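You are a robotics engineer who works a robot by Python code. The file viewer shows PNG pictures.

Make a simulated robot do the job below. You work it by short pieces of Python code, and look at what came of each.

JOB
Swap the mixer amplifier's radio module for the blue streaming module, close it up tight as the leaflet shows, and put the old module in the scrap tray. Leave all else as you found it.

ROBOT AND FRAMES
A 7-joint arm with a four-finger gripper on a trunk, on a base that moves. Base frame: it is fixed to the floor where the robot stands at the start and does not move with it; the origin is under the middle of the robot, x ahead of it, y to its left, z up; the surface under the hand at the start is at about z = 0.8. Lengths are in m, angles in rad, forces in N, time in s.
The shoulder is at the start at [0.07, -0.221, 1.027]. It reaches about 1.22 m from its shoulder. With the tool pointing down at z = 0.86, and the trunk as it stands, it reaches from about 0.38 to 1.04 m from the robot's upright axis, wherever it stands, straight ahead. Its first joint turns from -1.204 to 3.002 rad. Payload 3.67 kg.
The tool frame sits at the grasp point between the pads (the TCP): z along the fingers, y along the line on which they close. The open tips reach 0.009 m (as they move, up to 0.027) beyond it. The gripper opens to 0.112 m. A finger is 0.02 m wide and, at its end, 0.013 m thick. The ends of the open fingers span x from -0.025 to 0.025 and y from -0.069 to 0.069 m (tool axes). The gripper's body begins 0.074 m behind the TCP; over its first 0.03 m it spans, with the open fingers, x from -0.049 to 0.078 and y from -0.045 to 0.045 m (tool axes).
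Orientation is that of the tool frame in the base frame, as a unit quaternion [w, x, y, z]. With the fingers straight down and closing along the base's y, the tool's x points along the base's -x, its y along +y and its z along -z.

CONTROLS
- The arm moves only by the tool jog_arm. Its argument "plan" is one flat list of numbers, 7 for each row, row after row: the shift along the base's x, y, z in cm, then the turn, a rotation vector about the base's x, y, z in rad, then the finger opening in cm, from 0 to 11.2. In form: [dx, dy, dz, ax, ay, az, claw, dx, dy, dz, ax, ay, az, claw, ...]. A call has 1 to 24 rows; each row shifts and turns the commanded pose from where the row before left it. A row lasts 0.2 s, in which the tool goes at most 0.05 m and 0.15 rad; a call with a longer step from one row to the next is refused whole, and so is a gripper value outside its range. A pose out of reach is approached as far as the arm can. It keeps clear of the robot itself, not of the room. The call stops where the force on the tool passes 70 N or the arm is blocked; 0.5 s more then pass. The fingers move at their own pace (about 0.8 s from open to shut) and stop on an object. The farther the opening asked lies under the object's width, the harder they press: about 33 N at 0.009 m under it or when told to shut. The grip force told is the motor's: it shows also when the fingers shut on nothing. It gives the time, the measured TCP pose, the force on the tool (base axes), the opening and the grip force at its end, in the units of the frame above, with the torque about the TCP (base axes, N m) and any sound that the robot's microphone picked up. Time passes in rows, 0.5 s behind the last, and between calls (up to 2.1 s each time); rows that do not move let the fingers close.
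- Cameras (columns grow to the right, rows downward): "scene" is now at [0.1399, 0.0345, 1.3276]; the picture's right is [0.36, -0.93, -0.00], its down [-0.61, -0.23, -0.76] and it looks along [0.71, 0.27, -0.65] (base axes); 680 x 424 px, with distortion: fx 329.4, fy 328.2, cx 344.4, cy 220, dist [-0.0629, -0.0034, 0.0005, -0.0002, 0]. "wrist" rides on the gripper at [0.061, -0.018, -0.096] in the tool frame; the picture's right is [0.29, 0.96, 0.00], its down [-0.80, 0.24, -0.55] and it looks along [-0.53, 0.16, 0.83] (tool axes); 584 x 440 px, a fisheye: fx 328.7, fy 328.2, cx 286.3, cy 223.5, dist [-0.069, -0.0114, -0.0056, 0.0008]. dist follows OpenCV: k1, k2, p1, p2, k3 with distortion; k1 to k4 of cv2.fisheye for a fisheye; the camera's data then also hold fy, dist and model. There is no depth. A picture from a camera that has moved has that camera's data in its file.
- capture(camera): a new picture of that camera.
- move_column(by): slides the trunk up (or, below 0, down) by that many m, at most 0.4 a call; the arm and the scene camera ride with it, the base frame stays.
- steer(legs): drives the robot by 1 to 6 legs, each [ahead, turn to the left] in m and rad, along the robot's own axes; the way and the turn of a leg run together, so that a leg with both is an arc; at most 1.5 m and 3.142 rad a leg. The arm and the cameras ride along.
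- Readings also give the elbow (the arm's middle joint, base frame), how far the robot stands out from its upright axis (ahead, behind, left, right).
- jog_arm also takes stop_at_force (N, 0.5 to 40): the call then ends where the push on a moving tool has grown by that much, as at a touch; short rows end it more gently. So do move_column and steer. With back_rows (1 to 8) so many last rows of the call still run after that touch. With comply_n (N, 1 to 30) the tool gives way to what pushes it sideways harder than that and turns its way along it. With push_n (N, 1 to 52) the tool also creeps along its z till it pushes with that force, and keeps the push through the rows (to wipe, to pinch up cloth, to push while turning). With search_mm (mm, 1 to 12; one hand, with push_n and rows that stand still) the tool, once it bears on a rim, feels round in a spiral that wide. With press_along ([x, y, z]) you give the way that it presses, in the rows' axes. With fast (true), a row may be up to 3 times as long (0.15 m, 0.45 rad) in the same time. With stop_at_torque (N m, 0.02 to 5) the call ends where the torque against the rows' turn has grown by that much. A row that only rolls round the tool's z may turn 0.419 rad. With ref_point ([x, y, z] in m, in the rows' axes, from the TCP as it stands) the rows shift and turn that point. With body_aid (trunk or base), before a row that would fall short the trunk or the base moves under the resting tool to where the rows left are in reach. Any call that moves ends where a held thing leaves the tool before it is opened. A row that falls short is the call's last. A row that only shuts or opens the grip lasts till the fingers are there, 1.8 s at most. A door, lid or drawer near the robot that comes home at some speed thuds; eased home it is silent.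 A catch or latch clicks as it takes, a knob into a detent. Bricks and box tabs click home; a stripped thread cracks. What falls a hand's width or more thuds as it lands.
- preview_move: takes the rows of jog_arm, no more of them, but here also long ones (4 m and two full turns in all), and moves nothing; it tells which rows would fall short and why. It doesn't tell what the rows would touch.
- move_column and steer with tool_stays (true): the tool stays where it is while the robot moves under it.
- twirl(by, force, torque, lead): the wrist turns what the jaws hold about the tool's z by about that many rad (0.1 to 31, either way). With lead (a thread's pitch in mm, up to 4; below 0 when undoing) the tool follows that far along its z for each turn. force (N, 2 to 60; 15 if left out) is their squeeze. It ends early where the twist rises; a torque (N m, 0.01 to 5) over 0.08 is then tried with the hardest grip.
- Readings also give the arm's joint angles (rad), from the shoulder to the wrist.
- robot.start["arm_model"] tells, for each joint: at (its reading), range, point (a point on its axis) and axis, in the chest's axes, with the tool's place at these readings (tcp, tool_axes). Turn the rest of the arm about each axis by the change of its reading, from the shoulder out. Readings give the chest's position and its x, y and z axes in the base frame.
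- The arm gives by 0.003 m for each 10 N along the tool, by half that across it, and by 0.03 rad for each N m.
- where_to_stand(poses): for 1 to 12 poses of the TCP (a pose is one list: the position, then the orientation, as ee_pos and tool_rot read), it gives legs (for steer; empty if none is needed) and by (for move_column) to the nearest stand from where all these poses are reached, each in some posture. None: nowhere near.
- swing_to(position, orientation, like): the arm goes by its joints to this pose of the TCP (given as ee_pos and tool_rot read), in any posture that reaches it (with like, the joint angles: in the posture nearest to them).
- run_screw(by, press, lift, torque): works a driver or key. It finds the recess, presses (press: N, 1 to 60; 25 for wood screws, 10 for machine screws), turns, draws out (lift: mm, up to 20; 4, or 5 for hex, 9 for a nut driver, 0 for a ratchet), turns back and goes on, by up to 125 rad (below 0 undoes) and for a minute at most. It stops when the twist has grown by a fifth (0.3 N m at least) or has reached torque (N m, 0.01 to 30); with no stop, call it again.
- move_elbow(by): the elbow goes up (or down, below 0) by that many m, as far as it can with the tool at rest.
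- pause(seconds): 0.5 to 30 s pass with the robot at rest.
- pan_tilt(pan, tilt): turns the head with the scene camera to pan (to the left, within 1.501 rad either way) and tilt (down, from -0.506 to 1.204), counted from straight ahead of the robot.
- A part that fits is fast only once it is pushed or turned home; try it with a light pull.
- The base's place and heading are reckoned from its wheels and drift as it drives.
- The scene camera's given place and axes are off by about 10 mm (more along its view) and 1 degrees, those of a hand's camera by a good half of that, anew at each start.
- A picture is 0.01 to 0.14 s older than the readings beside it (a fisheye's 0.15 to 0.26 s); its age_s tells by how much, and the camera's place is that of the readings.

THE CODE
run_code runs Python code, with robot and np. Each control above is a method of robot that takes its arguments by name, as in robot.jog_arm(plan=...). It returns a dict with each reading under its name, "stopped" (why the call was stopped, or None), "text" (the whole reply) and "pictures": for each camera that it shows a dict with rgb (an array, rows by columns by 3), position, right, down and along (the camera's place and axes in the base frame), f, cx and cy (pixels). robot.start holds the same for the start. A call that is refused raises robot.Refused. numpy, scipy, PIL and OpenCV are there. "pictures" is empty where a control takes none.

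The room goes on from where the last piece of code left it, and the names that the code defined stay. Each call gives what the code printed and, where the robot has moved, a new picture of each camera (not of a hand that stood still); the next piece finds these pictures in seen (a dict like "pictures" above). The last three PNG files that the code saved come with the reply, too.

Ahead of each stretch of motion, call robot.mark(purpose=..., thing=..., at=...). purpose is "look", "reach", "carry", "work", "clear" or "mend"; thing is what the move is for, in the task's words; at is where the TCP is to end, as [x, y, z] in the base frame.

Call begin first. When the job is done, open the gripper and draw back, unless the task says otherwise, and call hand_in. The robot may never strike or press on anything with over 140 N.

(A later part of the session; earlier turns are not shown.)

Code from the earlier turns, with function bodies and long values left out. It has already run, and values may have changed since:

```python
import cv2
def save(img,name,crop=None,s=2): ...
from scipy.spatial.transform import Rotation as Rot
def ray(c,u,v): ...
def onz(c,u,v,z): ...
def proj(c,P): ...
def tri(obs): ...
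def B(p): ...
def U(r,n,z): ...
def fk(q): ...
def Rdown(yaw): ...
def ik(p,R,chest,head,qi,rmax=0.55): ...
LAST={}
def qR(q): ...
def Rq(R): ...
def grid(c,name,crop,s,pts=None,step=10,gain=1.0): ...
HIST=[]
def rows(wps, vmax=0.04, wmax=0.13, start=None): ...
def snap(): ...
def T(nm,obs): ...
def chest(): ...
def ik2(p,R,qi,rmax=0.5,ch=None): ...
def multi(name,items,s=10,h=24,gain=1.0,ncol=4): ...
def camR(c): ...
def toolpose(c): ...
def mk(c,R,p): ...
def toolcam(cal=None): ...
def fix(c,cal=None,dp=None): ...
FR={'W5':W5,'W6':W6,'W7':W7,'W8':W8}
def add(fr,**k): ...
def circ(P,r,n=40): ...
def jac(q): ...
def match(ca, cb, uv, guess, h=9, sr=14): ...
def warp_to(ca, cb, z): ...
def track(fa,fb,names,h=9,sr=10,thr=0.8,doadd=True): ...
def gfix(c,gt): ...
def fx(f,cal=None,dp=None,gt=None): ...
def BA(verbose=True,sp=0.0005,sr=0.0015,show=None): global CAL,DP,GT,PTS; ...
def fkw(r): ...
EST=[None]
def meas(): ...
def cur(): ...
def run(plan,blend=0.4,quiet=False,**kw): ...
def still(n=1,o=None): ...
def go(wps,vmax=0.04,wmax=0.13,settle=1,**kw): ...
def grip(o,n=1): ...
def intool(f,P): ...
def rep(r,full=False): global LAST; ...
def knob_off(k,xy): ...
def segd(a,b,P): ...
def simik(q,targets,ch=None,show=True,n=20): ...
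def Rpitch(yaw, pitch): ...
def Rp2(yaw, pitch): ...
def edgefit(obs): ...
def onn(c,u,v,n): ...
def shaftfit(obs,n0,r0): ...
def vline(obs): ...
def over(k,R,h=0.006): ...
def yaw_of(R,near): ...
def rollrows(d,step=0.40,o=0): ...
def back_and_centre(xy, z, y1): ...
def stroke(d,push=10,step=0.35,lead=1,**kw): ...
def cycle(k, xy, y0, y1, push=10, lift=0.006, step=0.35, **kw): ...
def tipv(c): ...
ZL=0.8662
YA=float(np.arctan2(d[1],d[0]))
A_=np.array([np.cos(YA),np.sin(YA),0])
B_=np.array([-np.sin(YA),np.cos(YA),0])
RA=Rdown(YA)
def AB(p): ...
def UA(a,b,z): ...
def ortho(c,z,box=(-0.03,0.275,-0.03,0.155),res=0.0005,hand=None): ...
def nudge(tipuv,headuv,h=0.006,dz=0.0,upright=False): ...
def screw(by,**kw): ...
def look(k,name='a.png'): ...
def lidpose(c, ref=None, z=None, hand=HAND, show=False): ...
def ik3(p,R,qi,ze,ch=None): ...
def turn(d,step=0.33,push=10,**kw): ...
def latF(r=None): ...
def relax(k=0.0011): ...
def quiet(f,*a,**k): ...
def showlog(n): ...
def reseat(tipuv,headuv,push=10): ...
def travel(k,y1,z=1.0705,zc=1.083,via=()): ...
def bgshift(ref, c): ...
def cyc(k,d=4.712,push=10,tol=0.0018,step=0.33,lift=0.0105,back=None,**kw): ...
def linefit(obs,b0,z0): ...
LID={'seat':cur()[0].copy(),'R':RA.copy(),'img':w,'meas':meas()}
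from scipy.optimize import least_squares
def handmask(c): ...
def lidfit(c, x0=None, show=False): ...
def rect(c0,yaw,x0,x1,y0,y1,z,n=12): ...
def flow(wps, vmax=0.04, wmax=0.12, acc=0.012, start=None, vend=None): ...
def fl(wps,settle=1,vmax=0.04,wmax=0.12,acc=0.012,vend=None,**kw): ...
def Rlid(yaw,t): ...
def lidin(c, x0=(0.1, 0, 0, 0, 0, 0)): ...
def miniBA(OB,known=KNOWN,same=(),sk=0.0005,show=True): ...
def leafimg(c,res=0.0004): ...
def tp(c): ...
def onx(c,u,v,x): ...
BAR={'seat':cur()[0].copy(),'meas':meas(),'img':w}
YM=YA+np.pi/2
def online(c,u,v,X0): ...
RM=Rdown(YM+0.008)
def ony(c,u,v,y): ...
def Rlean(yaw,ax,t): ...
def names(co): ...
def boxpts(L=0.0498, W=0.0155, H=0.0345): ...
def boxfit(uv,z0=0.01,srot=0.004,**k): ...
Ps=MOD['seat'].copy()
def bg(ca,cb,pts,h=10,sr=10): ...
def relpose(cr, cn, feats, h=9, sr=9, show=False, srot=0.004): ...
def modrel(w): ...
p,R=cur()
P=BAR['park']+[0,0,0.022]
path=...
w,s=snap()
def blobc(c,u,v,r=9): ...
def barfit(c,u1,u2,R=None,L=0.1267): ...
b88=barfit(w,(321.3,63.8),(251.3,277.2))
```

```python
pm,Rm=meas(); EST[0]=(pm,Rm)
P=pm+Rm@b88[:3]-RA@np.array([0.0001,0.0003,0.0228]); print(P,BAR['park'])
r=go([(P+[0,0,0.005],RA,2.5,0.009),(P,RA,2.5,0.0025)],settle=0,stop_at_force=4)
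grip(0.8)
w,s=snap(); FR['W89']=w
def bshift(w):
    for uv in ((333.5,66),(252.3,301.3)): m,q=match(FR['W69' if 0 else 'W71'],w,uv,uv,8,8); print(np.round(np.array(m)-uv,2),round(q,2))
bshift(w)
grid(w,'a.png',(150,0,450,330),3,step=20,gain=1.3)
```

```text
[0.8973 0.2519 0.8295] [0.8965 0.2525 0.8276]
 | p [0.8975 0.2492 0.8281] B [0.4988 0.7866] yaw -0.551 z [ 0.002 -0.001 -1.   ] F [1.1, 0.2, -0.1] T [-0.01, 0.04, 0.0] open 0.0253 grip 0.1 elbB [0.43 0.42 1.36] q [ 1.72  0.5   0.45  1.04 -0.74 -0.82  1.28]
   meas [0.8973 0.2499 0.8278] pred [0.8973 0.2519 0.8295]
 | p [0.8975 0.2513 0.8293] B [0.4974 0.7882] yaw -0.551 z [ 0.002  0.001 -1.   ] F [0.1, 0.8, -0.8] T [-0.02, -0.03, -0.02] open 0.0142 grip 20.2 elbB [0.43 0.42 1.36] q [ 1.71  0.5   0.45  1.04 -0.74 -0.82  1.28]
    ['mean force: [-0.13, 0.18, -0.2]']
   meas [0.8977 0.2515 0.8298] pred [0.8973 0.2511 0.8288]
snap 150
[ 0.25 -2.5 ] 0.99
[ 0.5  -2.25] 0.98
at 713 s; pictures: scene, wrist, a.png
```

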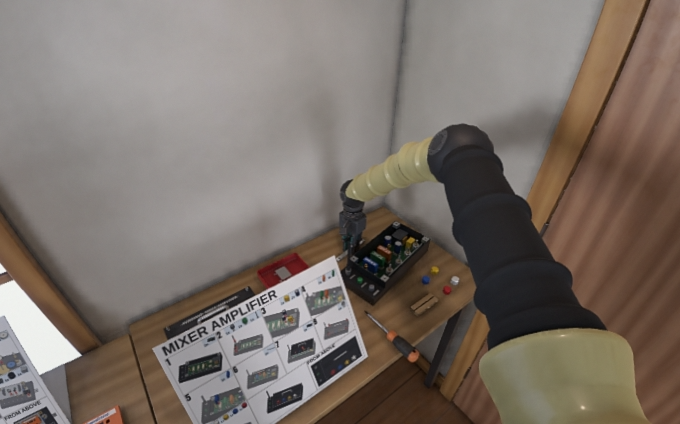

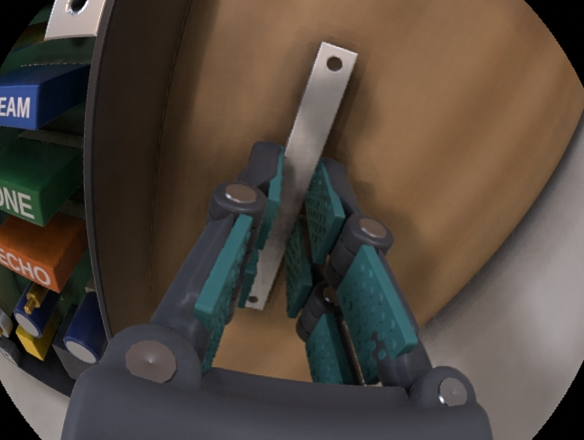

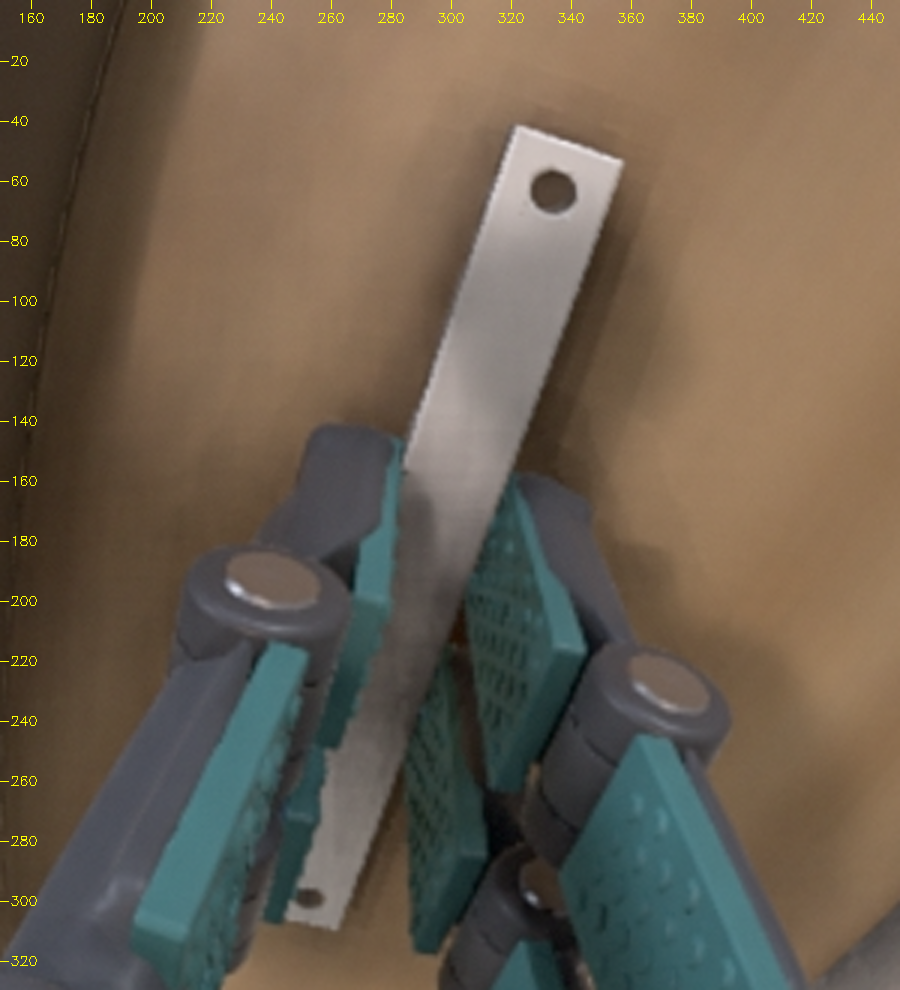

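```python
def barfit2(h,L=0.1267):
    t=toolcam()
    f=lambda x: np.r_[(proj(t,[x[:3]+np.array([np.cos(x[3]),np.sin(x[3]),0])*s_*L/2 for s_ in (1,-1)])-h).ravel()]
    r=least_squares(f,[0,0,0.03,0],x_scale=0.001); print((r.x*1000).round(2)); return r.x
h0=np.array([(333.4,65.9),(252.3,301.3)]); bo=barfit2(h0); bn=barfit2(h0+[(0.25,-2.5),(0.5,-2.25)])
Pb=BAR['meas'][0]+RA@(bo[:3]-bn[:3])-0.0003*B_; print(AB(Pb),AB(BAR['seat']))
p,R=cur()
robot.mark(purpose='carry',thing='hold-down bar',at=[float(x) for x in Pb])
fl([(p+[0,0,0.05],RA,None),(UA(0.074,0.175,0.915),RA,None),(UA(0.074,0.11,0.92),RA,None),(Pb+[0,0,0.024],RA,None),(Pb+[0,0,0.012],RA,None)],settle=2,vmax=0.035,acc=0.01)
w,s=snap(); FR['W90']=w
grid(w,'a.png',(100,0,460,340),3,step=20,gain=1.3)
grid(FR['W69'],'b.png',(100,0,460,340),3,step=20,gain=1.3)
```

```text
[-0.29  0.31 22.2  -4.13]
[ 0.65  0.28 23.09 -4.82]
[0.075  0.0809 0.8835] [0.0737 0.0809 0.8822]
9 rows
 | p [0.8356 0.152  0.8956] B [0.5181 0.673 ] yaw -0.551 z [ 0.002  0.001 -1.   ] F [0.1, -0.2, -1.0] T [-0.02, 0.02, 0.05] open 0.0142 grip 20.6 elbB [0.49 0.33 1.46] q [ 2.01  0.65  0.28  1.45 -0.86 -0.72  1.38]
    ['mean force: [-0.06, 0.24, -0.09]']
   meas [0.8357 0.1517 0.8961] pred [0.8366 0.1516 0.8955]
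snap 151
at 715 s; pictures: scene, wrist, a.png, b.png
```

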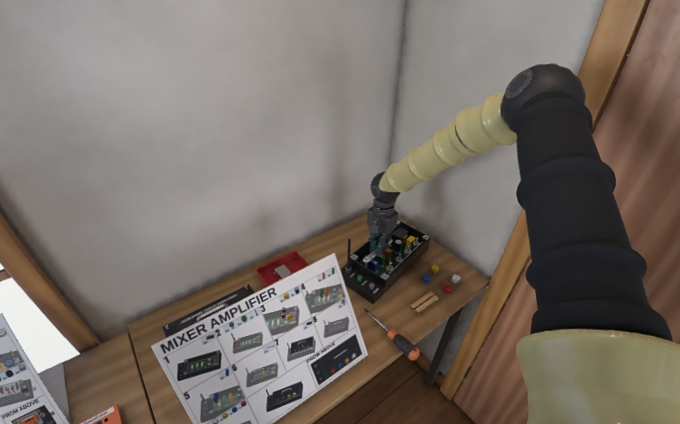

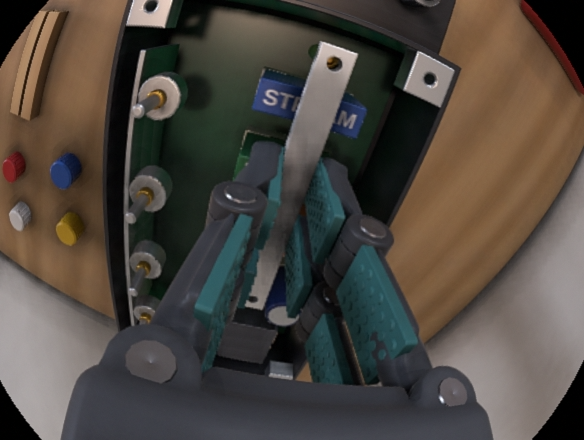

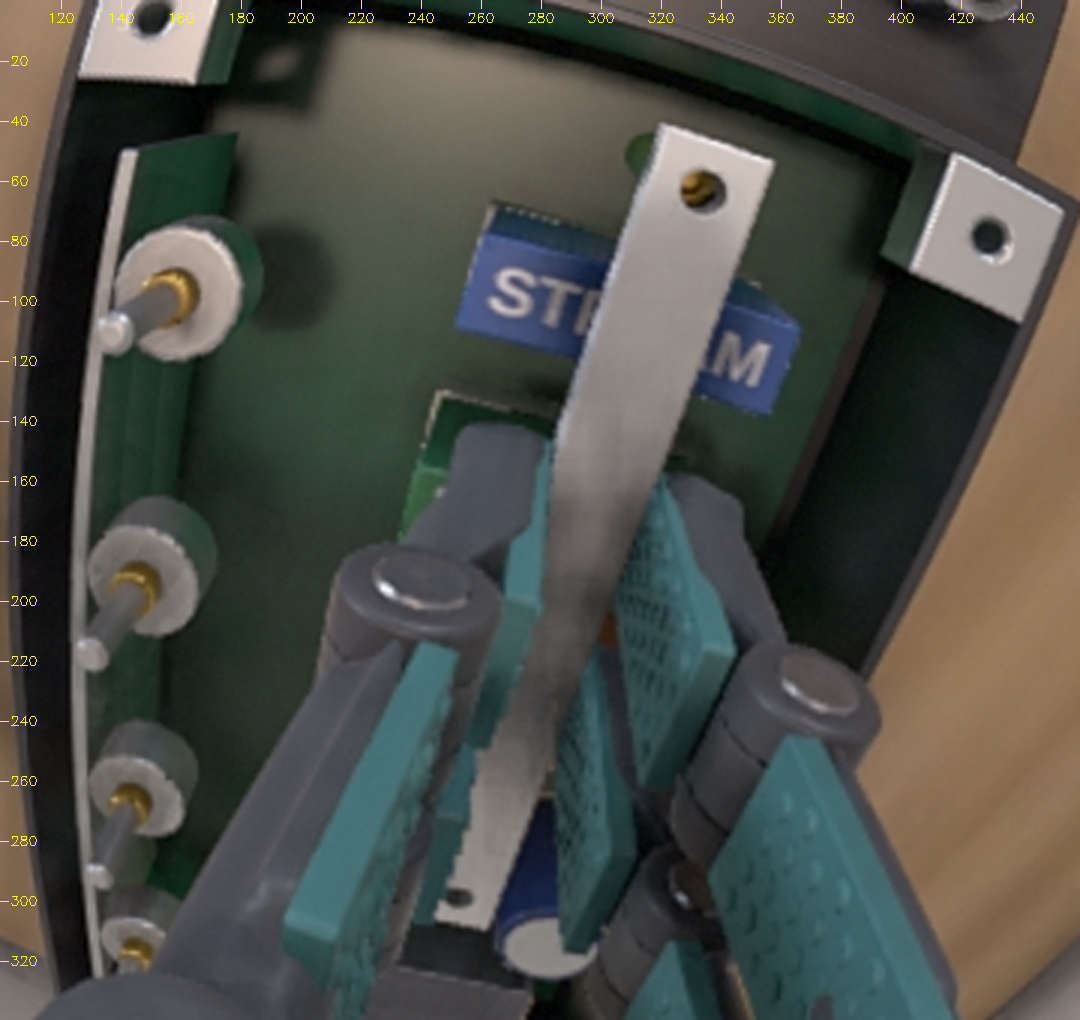

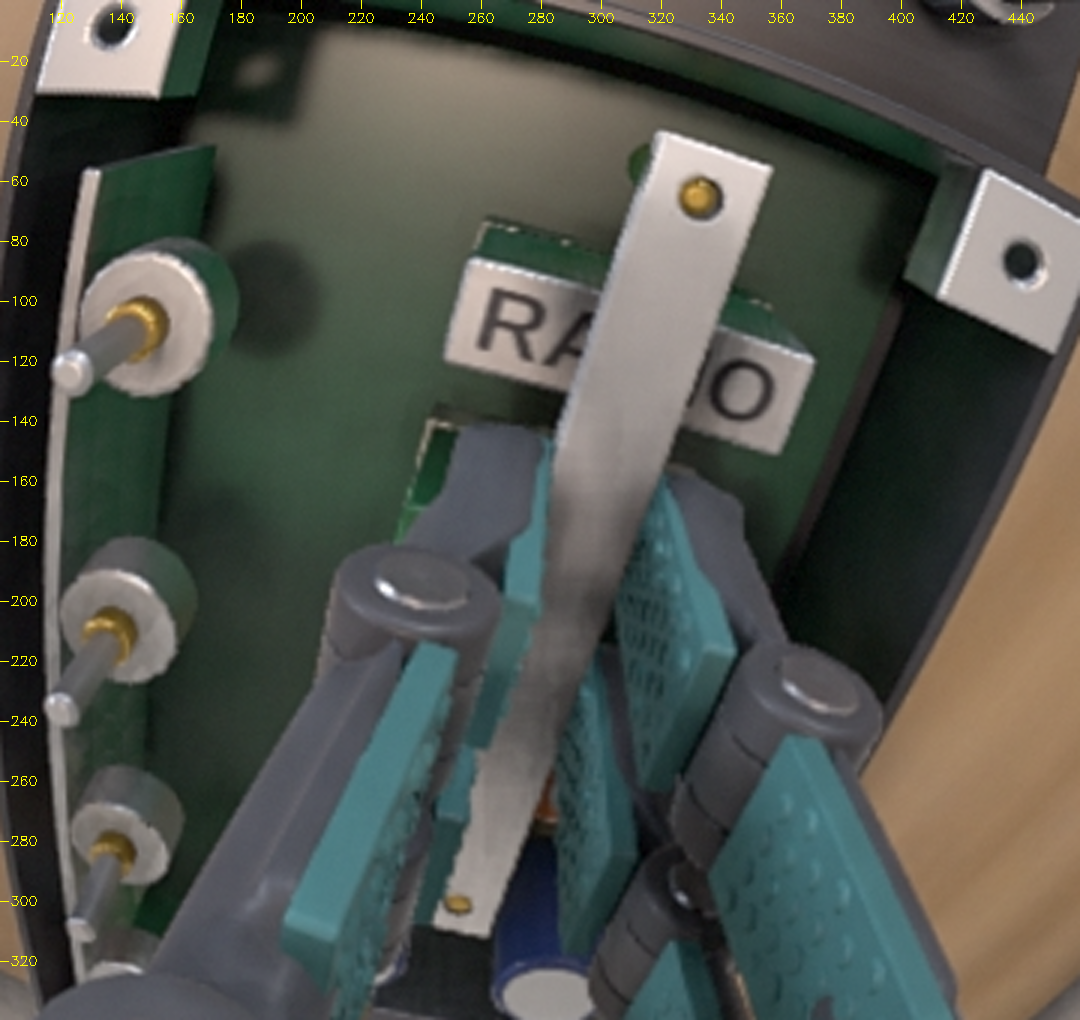

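```python
FB=[(440,87,0.8627),(416,97,0.8627),(447,113,0.8627),(138,12,0.8627),(150,29,0.8627),(123,123,0.881),(120,236,0.881),(128,308,0.881),(160,120,0.858),(148,218,0.858),(148,286,0.858),(130,60,0.858),(283,333,0.853)]
c69=fix(FR['W69']); p69,R69=tp(c69); MA=np.array([A_,B_,[0,0,1]])
def holes(p,R,b): return [p+R@(b[:3]+np.array([np.cos(b[3]),np.sin(b[3]),0])*s_*0.1267/2) for s_ in (1,-1)]
H0=holes(p69,R69,bo); H0[0]=H0[0]-0.0003*B_
def barrel(w):
    cn=relpose(c69,fix(w),FB,h=8,sr=7); pn_,Rn_=tp(cn); D=[MA@(a-b) for a,b in zip(holes(pn_,Rn_,bn),H0)]
    print('holes rel',(np.array(D)*1000).round(2).tolist(),'rot',(MA@Rot.from_matrix(Rn_@R69.T).as_rotvec()*1000).round(1)); return np.array(D)
D=barrel(w)
```

```text
relpose 12 rms 0.31 
holes rel [[0.55, 0.34, 11.31], [0.55, 0.49, 11.21]] rot [-1.3  0.8  2.8]
at 715 s; pictures: none, as the robot has not moved
```

```python
robot.mark(purpose='work',thing='hold-down bar',at=[float(x) for x in Pb])
p,R=cur(); d=-MA.T@np.r_[D.mean(0)[:2],0]
r=go([(p+d+[0,0,-0.002],R,None),(p+d+[0,0,-0.0145],R,None,0.002)],settle=1,stop_at_force=5)
w,s=snap(); FR['W91']=w
D=barrel(w)
grid(w,'a.png',(200,20,400,330),3,step=20,gain=1.3)
```

```text
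STOP stopped in row 9: the force on the tool changed by as much as was asked; the commanded pose now lies on the row's line, as far along as the tool got | p [0.8352 0.1503 0.8842] B [0.5189 0.6715] yaw -0.547 z [ 0.003  0.003 -1.   ] F [0.3, 0.3, 1.1] T [-0.05, -0.1, -0.02] open 0.0142 grip 20.3 elbB [0.49 0.34 1.45] q [ 1.99  0.64  0.28  1.44 -0.85 -0.71  1.37]
   meas [0.8357 0.1513 0.8842] pred [0.8356 0.1516 0.8812]
snap 152
relpose 13 rms 0.18 
holes rel [[0.19, -0.24, -0.37], [0.18, -0.01, 0.01]] rot [ 1.7 -2.9  3.4]
at 718 s; pictures: scene, wrist, a.png
```

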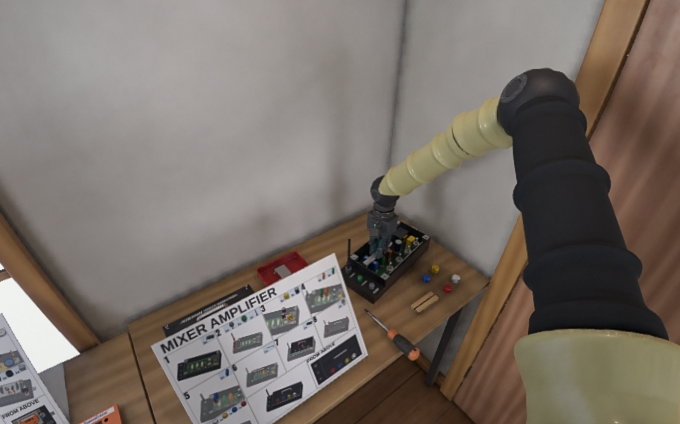

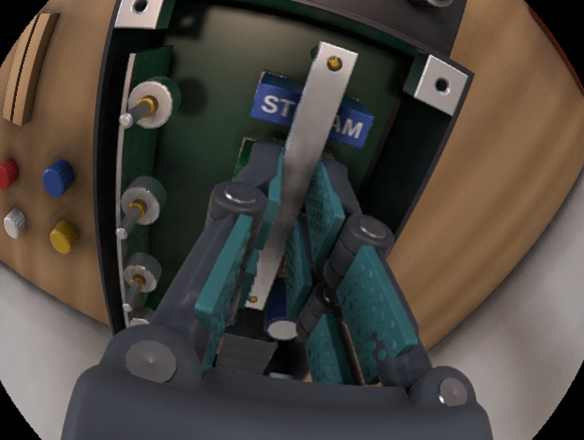

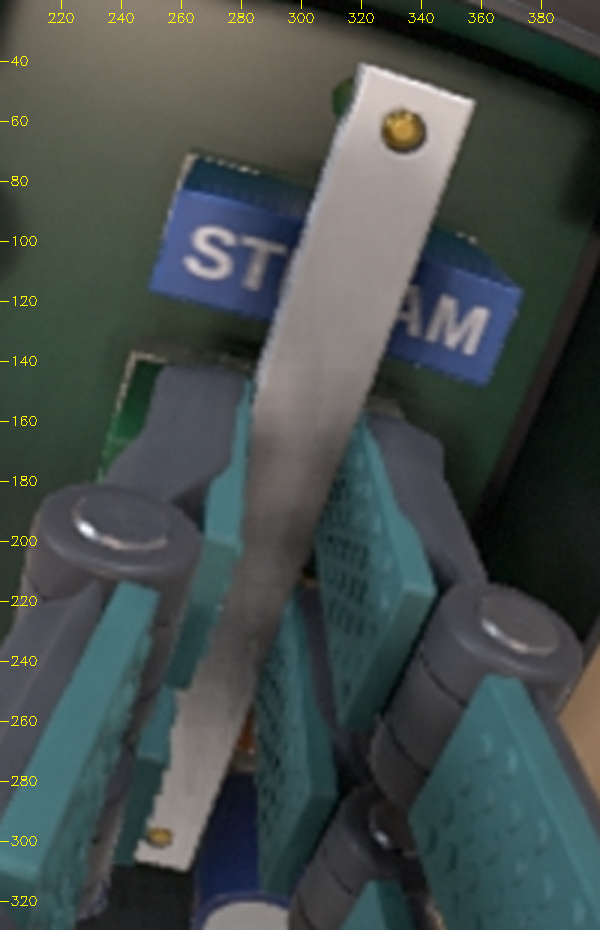

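```python
p,R=cur()
robot.mark(purpose='clear',thing='hold-down bar',at=[float(x) for x in p+[0,0,0.05]])
grip(2.8)
w,s=snap(); FR['W92']=w
grid(w,'a.png',(100,0,460,340),3,step=20,gain=1.3)
PLg=np.array([0.5277,0.5929,0.8445]); RL=Rdown(-0.735)
robot.mark(purpose='reach',thing='lid',at=[float(x) for x in PLg])
p,R=cur()
path=[(p+[0,0,0.05],RA,3.4),(U(0.48,0.75,0.985),Rdown(-0.6),3.4),(U(0.30,0.795,0.99),Rdown(-0.68),3.4),(U(0.04,0.793,0.94),RL,3.4),(PLg+[0,0,0.04],RL,3.4)]
simik(LAST['joint angles'],path)
fl(path,settle=2,vmax=0.045,acc=0.014)
w,s=snap(); FR['W93']=w
grid(w,'w.png',(0,0,584,440),2,step=50,gain=1.2)
xl=lidin(w,(0,0,0,0,0,-0.04))
```

```text
| p [0.8351 0.1502 0.8838] B [0.5189 0.6713] yaw -0.547 z [ 0.003  0.003 -1.   ] F [0.3, -0.7, -0.7] T [0.02, 0.02, 0.02] open 0.0283 grip 0.0 elbB [0.49 0.34 1.45] q [ 1.99  0.64  0.28  1.44 -0.85 -0.71  1.37]
    ['mean force: [0.12, -0.05, 0.62]']
   meas [0.8356 0.1512 0.8839] pred [0.8357 0.1513 0.8842]
snap 153
[ 2.08  0.66  0.27  1.48 -0.85 -0.76  1.38] elb [0.49 0.32 1.49] maxr 0.49 fore 0.253 hand 0.252 lim 0.89 j6 0.71
[ 2.06  0.55  0.35  1.35 -0.76 -0.88  1.42] elb [0.45 0.36 1.49] maxr 0.49 fore 0.270 hand 0.250 lim 0.89 j6 0.77
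[ 2.07  0.33  0.39  1.43 -0.71 -0.82  1.72] elb [0.35 0.43 1.52] maxr 0.45 fore 0.244 hand 0.200 lim 0.73 j6 0.82
[ 2.03 -0.02  0.45  1.48 -0.64 -0.69  2.09] elb [0.18 0.5  1.51] maxr 0.35 fore 0.216 hand 0.199 lim 0.38 j6 0.69
[ 1.94 -0.1   0.44  1.42 -0.64 -0.65  2.14] elb [0.14 0.52 1.47] maxr 0.18 fore 0.186 hand 0.199 lim 0.30 j6 0.65
18 rows
 | p [0.5274 0.5909 0.884 ] B [-0.0048  0.792 ] yaw -0.730 z [-0.004  0.001 -1.   ] F [-0.2, 0.2, 0.2] T [-0.03, 0.01, 0.02] open 0.0336 grip 0.0 elbB [0.15 0.52 1.47] q [ 1.94 -0.11  0.43  1.42 -0.62 -0.64  2.12]
    ['mean force: [0.28, 0.23, -0.27]']
   meas [0.5275 0.5917 0.8839] pred [0.5277 0.5929 0.8845]
snap 154
lidfit 9 [-0.0126  0.0069 -0.0052] [  3.3   1.8 -40.9] rms 0.22
at 723 s; pictures: scene, wrist, a.png, w.png
```

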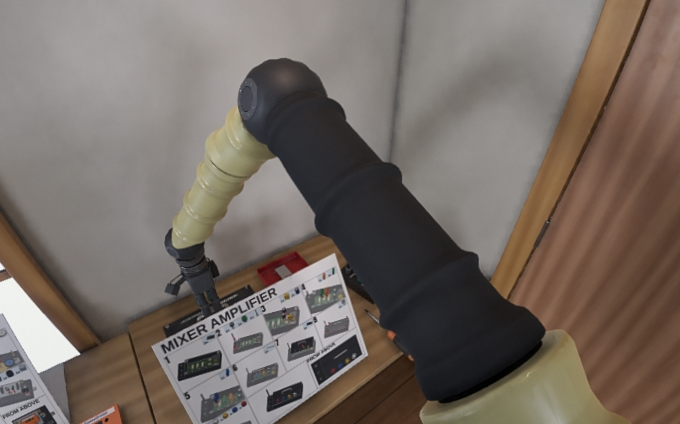

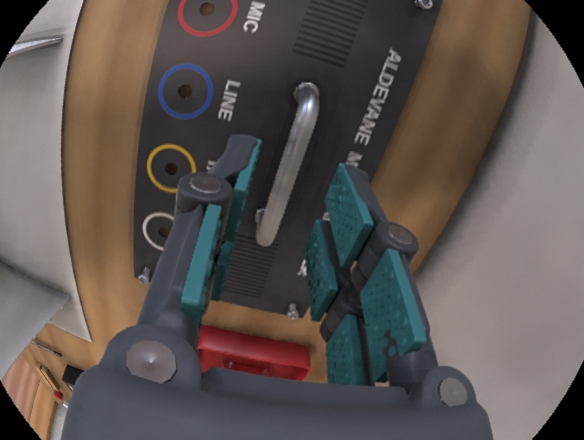

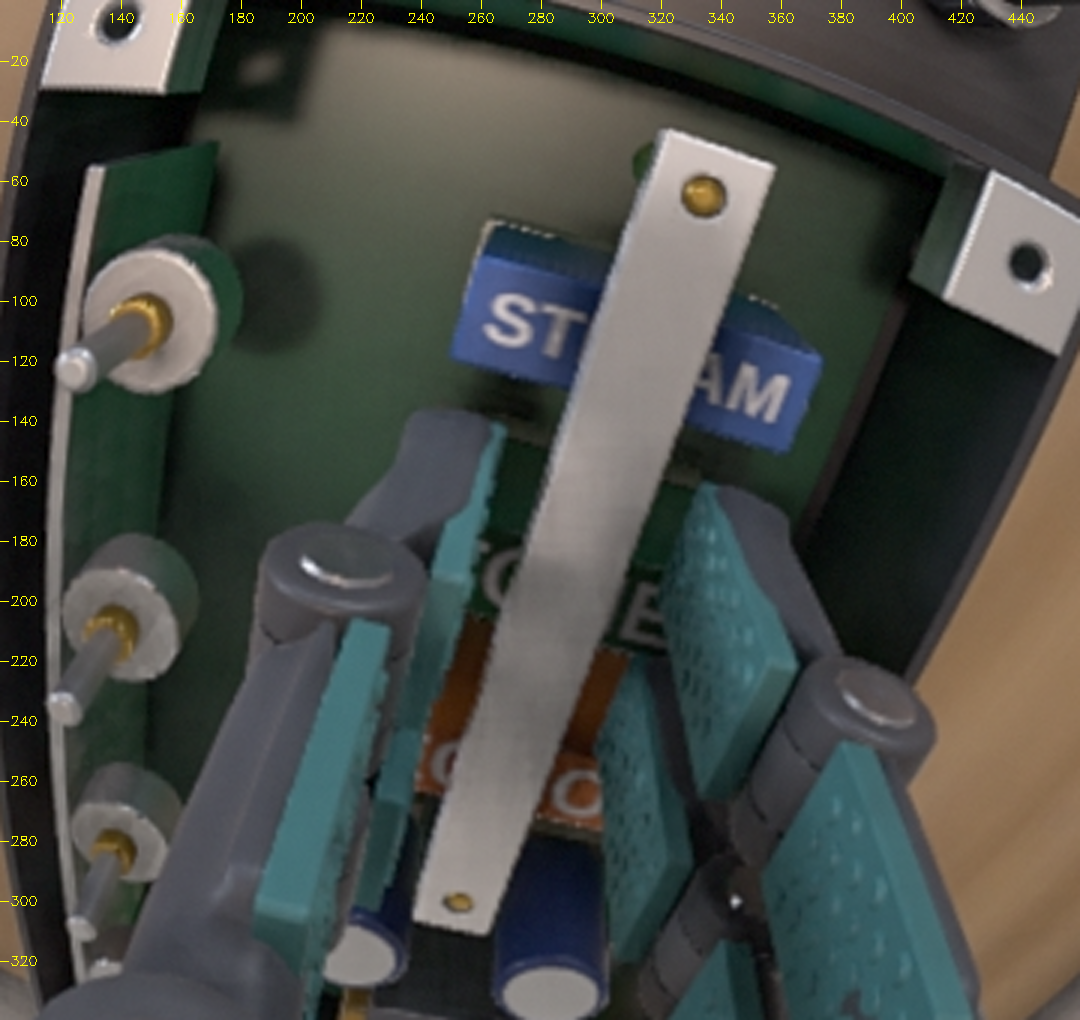

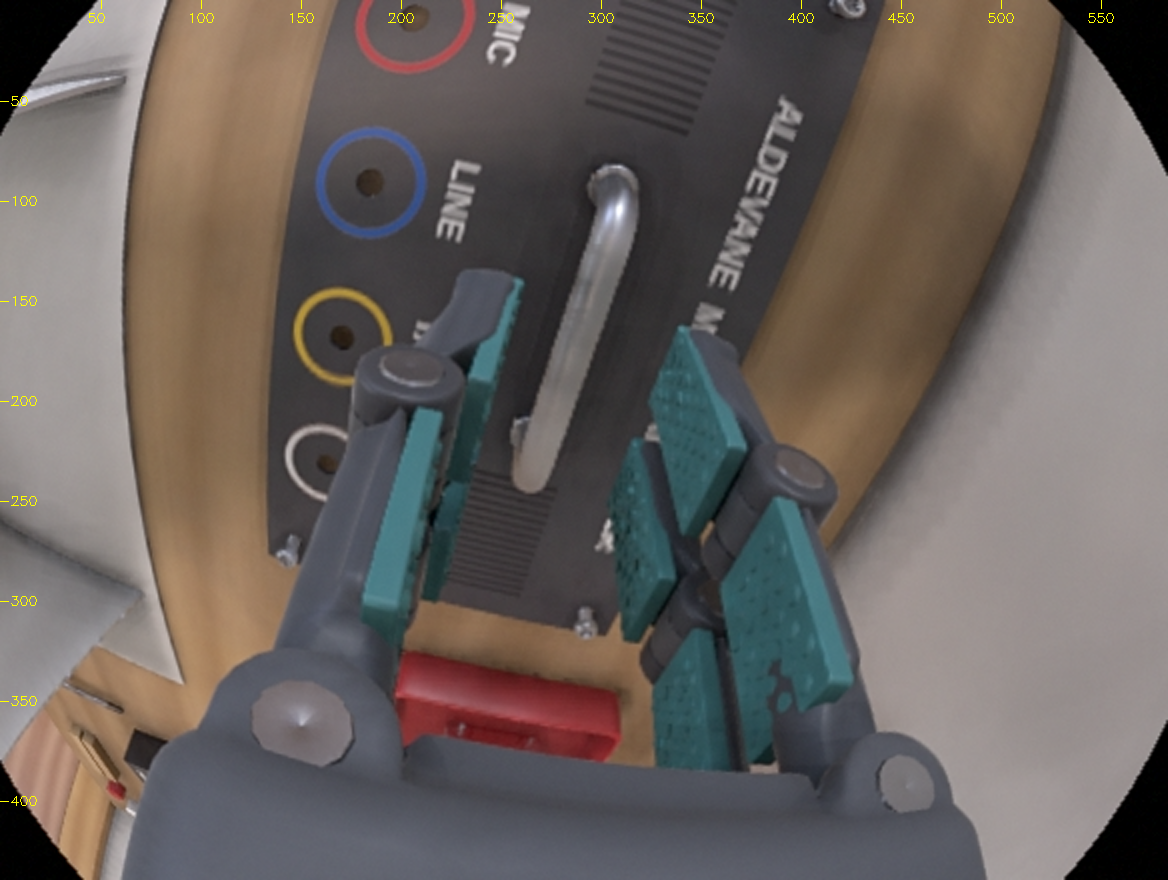

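```python
pm,Rm=meas(); EST[0]=(pm,Rm)
P=pm+Rm@RA.T@(MA.T@np.array([0.0013,0.001,-0.0403])); print(P)
fl([(P,RL,3.0)],settle=1,vmax=0.02,acc=0.008)
grip(0.0)
w,s=snap(); FR['W94']=w; xl=lidin(w,(0,0,0,0,0,0))
p,R=cur()
robot.mark(purpose='carry',thing='lid',at=[float(x) for x in LID['seat']])
go([(p+[0,0,0.012],RL,0,0.003),(p+[0,0,0.03],RL,0,0.006)],settle=2)
w,s=snap(); FR['W95']=w; xl=lidin(w,(0.05,0,0,0,0,0))
grid(w,'w.png',(0,0,584,440),2,step=50,gain=1.2)
grid(s,'s.png',(150,260,280,345),9,step=10,gain=1.5)
```

```text
[0.529  0.5916 0.8436]
4 rows
 | p [0.5297 0.5927 0.8441] B [-0.0043  0.7949] yaw -0.741 z [ 0.003  0.003 -1.   ] F [-0.6, 0.7, -1.1] T [-0.03, 0.01, 0.0] open 0.0298 grip 0.1 elbB [0.14 0.53 1.44] q [ 1.88 -0.12  0.41  1.38 -0.64 -0.61  2.14]
   meas [0.5297 0.5925 0.8437] pred [0.529  0.5916 0.8436]
 | p [0.5299 0.5926 0.8438] B [-0.0041  0.795 ] yaw -0.741 z [ 0.003  0.003 -1.   ] F [-0.8, -0.1, -0.6] T [-0.04, 0.01, 0.05] open 0.0098 grip 33.2 elbB [0.14 0.53 1.44] q [ 1.88 -0.12  0.41  1.38 -0.64 -0.61  2.14]
    ['mean force: [-0.24, 0.06, 0.65]']
   meas [0.5299 0.5925 0.8435] pred [0.5293 0.592  0.8437]
snap 155
lidfit 10 [-0.0108  0.0051 -0.0013] [ 1.1  1.3 -0. ] rms 0.27
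 | p [0.5304 0.591  0.8741] B [-0.0027  0.7941] yaw -0.730 z [ 0.007 -0.003 -1.   ] F [0.8, 1.3, -3.7] T [0.03, -0.03, 0.02] open 0.009 grip 32.6 elbB [0.13 0.52 1.46] q [ 1.93 -0.12  0.42  1.41 -0.63 -0.64  2.13]
    ['mean force: [0.51, -0.02, -3.38]']
   meas [0.5299 0.5919 0.8741] pred [0.5293 0.592  0.8737]
snap 156
lidfit 10 [-0.0131  0.0092 -0.0022] [ 1.1  1.3 -0.1] rms 0.27
at 727 s; pictures: scene, wrist, w.png, s.png
```

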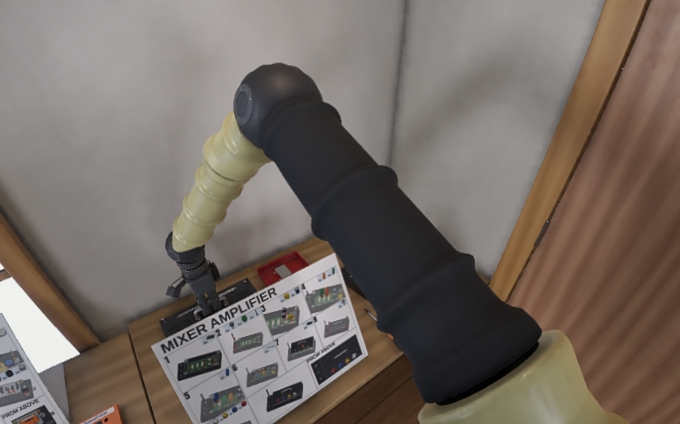

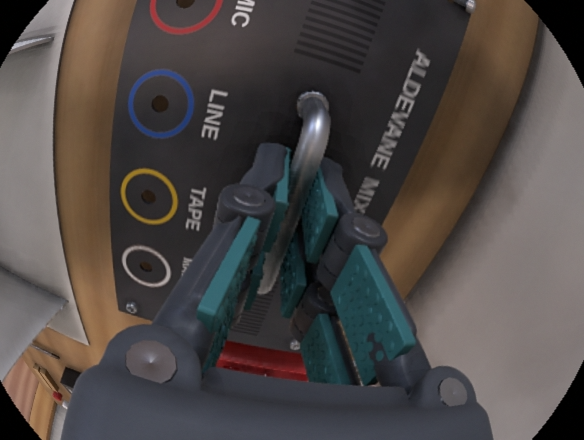

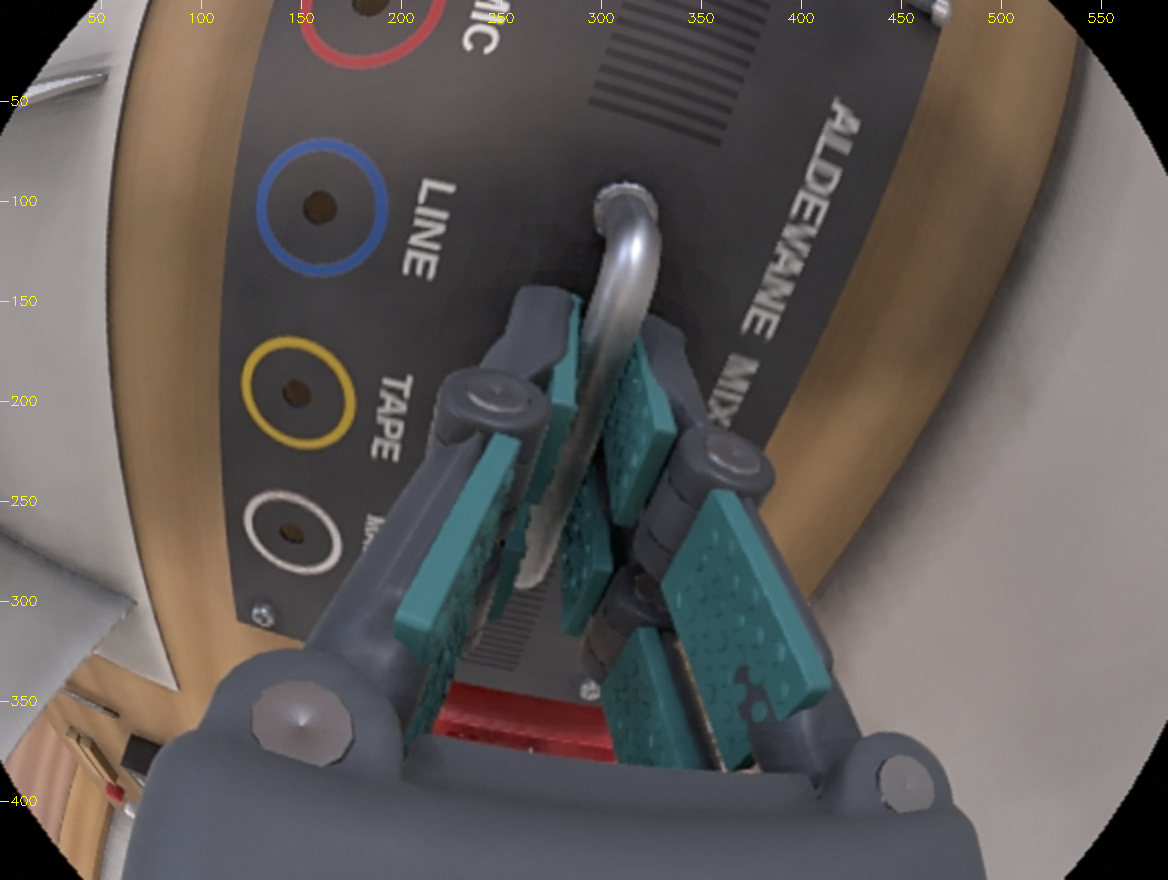

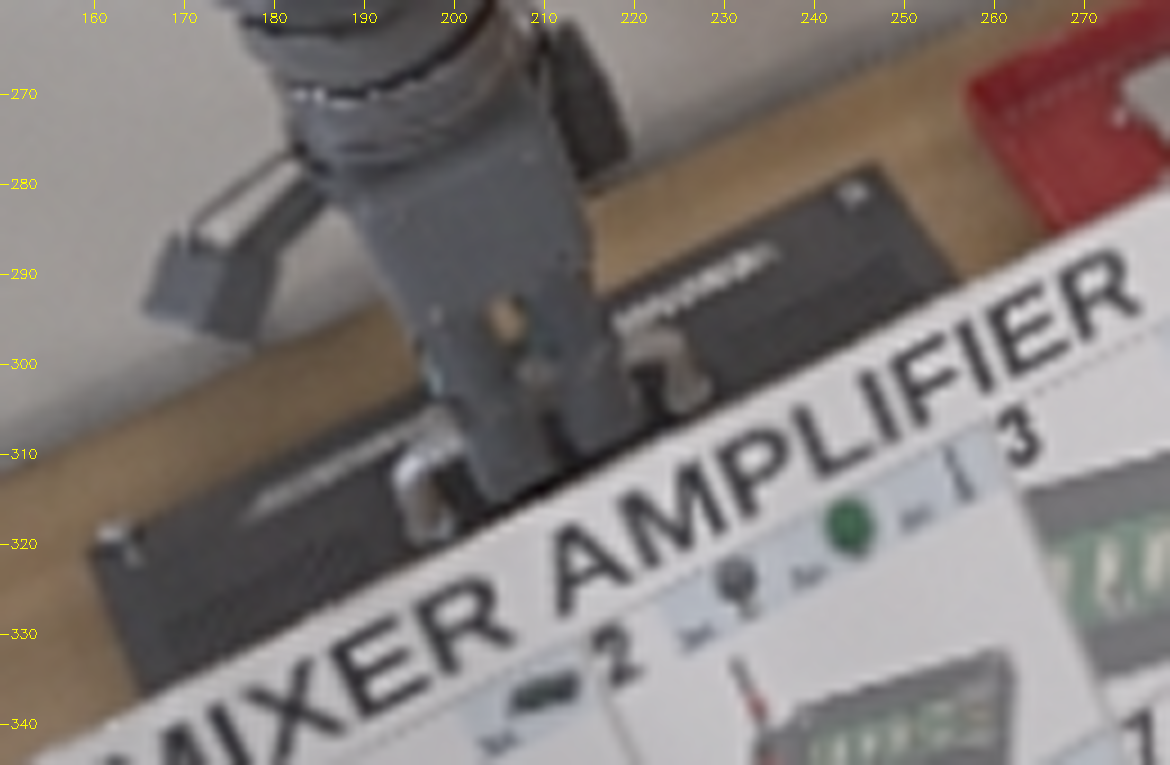

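```python
multi('m.png',[(FR[f],u,v) for f,u,v in (('W64',462,14),('W93',425,14),('W94',460,14),('W95',460,14))],s=8,h=36,gain=1.3)
multi('n.png',[(FR['W77'],522,222),(FR['W78'],532,213),(FR['W77'],558,145),(FR['W78'],563,137),(FR['W77'],408,210),(FR['W78'],420,190),(FR['W77'],475,60),(FR['W78'],470,60)],s=10,h=28,gain=1.3)
multi('o.png',[(HIST[i][1],u,v) for i,u,v in ((123,163,320),(154,166,328),(155,166,328),(156,163,320))],s=14,h=20,gain=1.5)
```

```text
at 727 s; pictures: m.png, n.png, o.png
```

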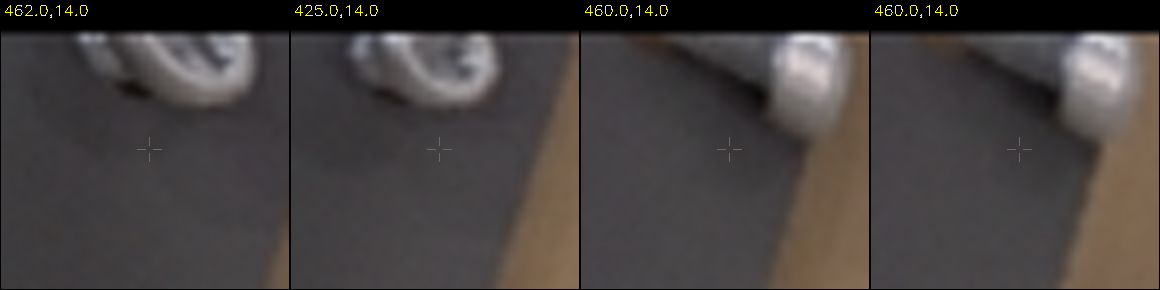

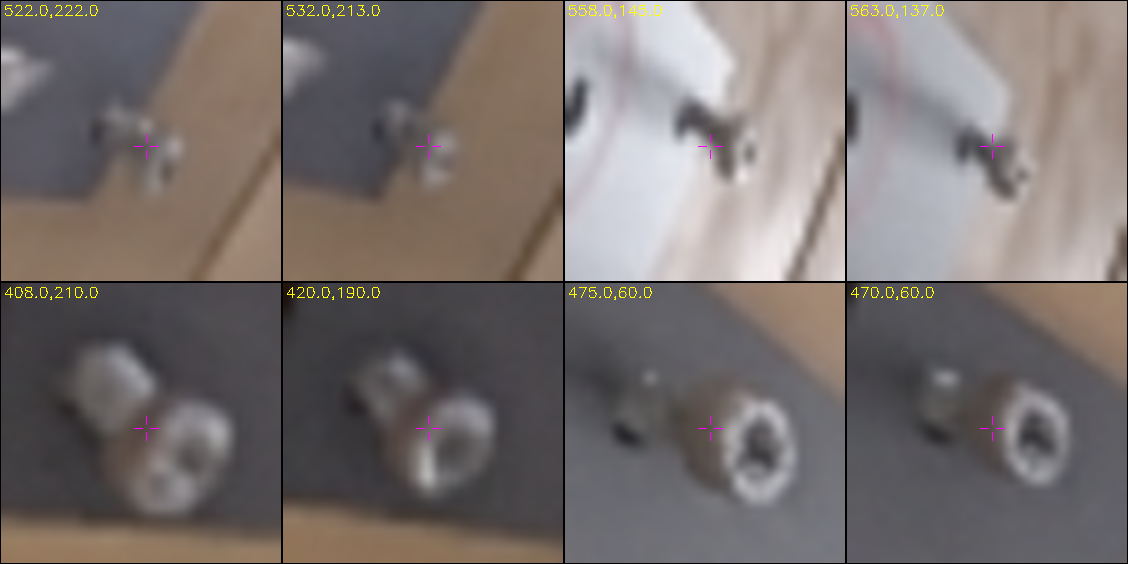

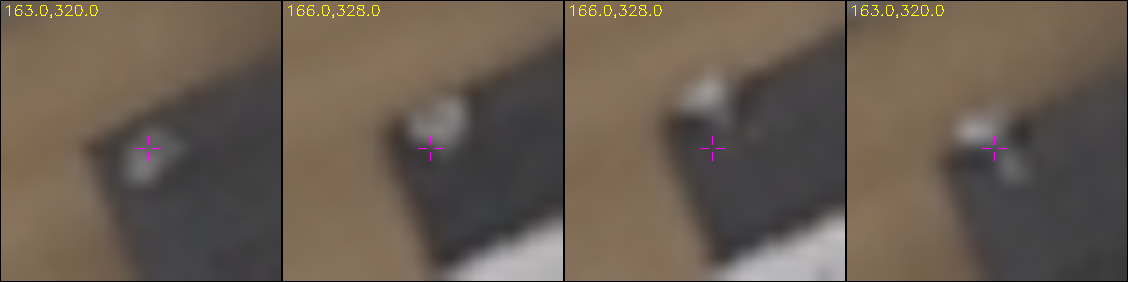

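```python
def lidcam(c,x):
    t=toolcam(); c=mk(c,RA@camR(t),LID['seat']+RA@t['position'])
    Hc=UA(0.1223,0.081,0.897); M=np.stack([A_,B_,[0,0,1]],1); R=Rot.from_rotvec(M@x[:3]).as_matrix(); t=M@x[3:]
    return mk(c,R.T@camR(c),R.T@(c['position']-Hc-t)+Hc)
cl=lidcam(FR['W95'],xl)
pts=np.r_[circ(UA(0,0.1247,ZL),0.0025,16),[UA(a,0.137,ZL) for a in np.arange(-0.013,0.03,0.002)]]
grid(cl,'a.png',(430,0,490,40),18,pts=proj(cl,pts),step=5,gain=1.4)
grid(FR['W95'],'b.png',(430,0,490,40),18,step=5,gain=1.4)
print('cam',AB(cl['position']))
for nm,u,v,dz in (('head mid',469.5,5,0.0042),('head low edge',469,13.3,0.004),('shank edge',464,5.5,0.003),('shank edge2',453,0,0.002),('hole',449,1,0),('edge',470,15,0)): print(nm,(AB(onz(cl,u,v,ZL+dz))*1000).round(1))
```

```text
cam [0.0505 0.058  1.0078]
head mid [ -1.7 133.  870.4]
head low edge [  3.1 134.1 870.2]
shank edge [  0.3 130.8 869.2]
shank edge2 [  0.9 124.8 868.2]
hole [  2.2 123.9 866.2]
edge [  2.4 137.2 866.2]
at 727 s; pictures: a.png, b.png
```

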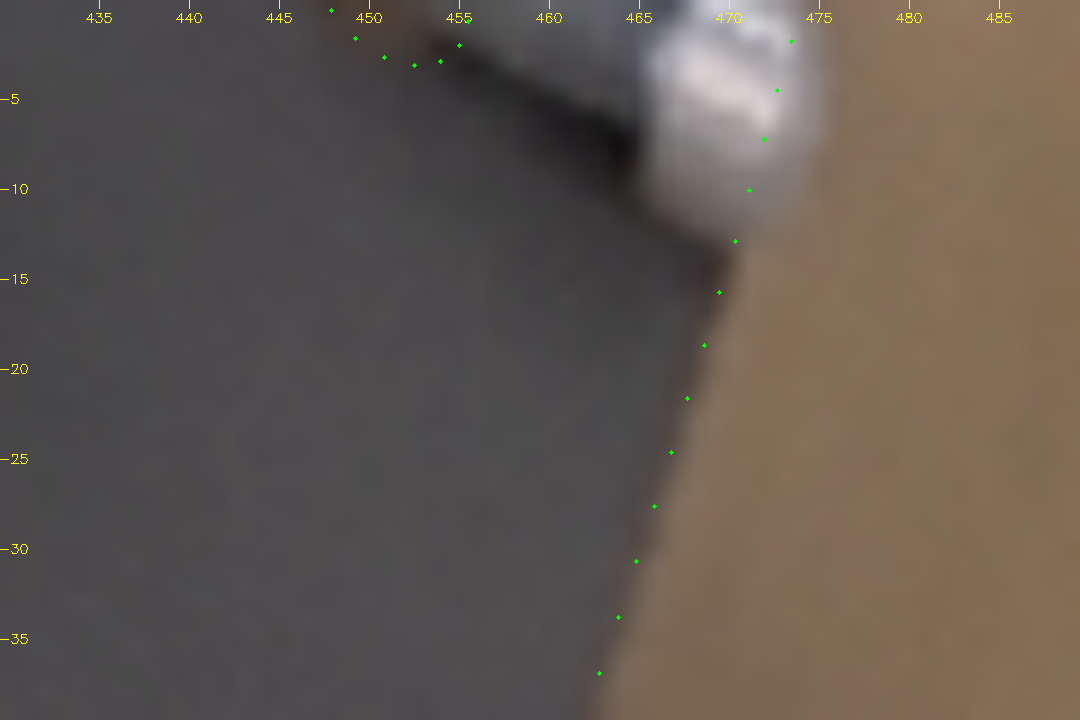

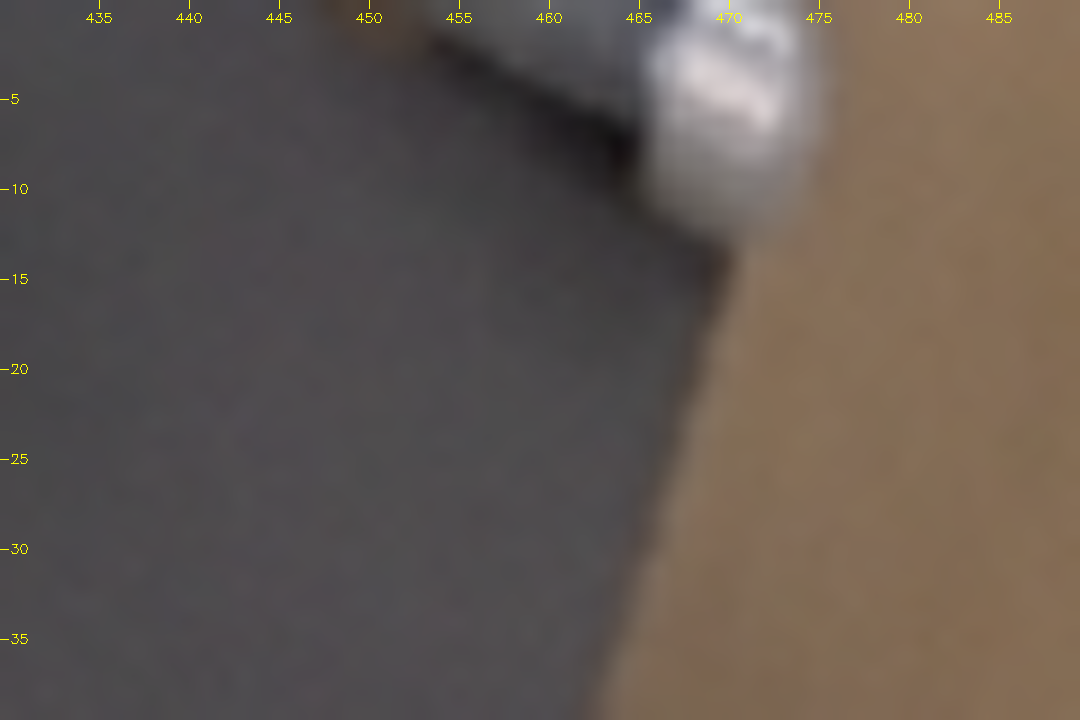

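```python
def Rlev(yaw,x,ta=0.0,tb=0.0):
    # hand orientation that holds the lid (pose x in the hand) level at this yaw, plus a bias
    Rin=Rot.from_rotvec(MA.T@x[:3]).as_matrix()
    Z=Rot.from_rotvec([0,0,yaw-YA]).as_matrix()
    return Z@Rot.from_rotvec(ta*A_+tb*B_).as_matrix()@Rin.T@RA
X0L=np.array([0.0084,0.0013,0.0011,0.002,0.0008,-0.0006])
xr=xl-X0L
p,R=cur()
fl([(U(0.005,0.794,0.95),Rlev(-0.735,xr,0.02,0.02),0),(U(0.06,0.794,1.03),Rlev(-0.725,xr,0.02,0.02),0)],settle=2,vmax=0.022,acc=0.004)
w,s=snap(); FR['W96']=w
grid(w,'w.png',(0,0,584,440),2,step=50,gain=1.2)
multi('m.png',[(FR[f],460,14) for f in ('W95','W96')],s=10,h=40,gain=1.3)
grid(s,'s.png',(150,215,290,315),8,step=10,gain=1.5)
```

```text
13 rows
 | p [0.578  0.5495 1.0289] B [0.0605 0.7952] yaw -0.719 z [ 0.017  0.039 -0.999] F [-0.1, -0.2, -3.4] T [0.09, -0.04, -0.01] open 0.009 grip 32.7 elbB [0.2  0.46 1.57] q [ 2.16  0.04  0.47  1.55 -0.62 -0.73  2.04]
    ['mean force: [-0.27, 0.16, -3.18]']
   meas [0.5778 0.5489 1.0289] pred [0.5768 0.5489 1.03  ]
snap 157
at 730 s; pictures: scene, wrist, w.png, m.png, s.png
```

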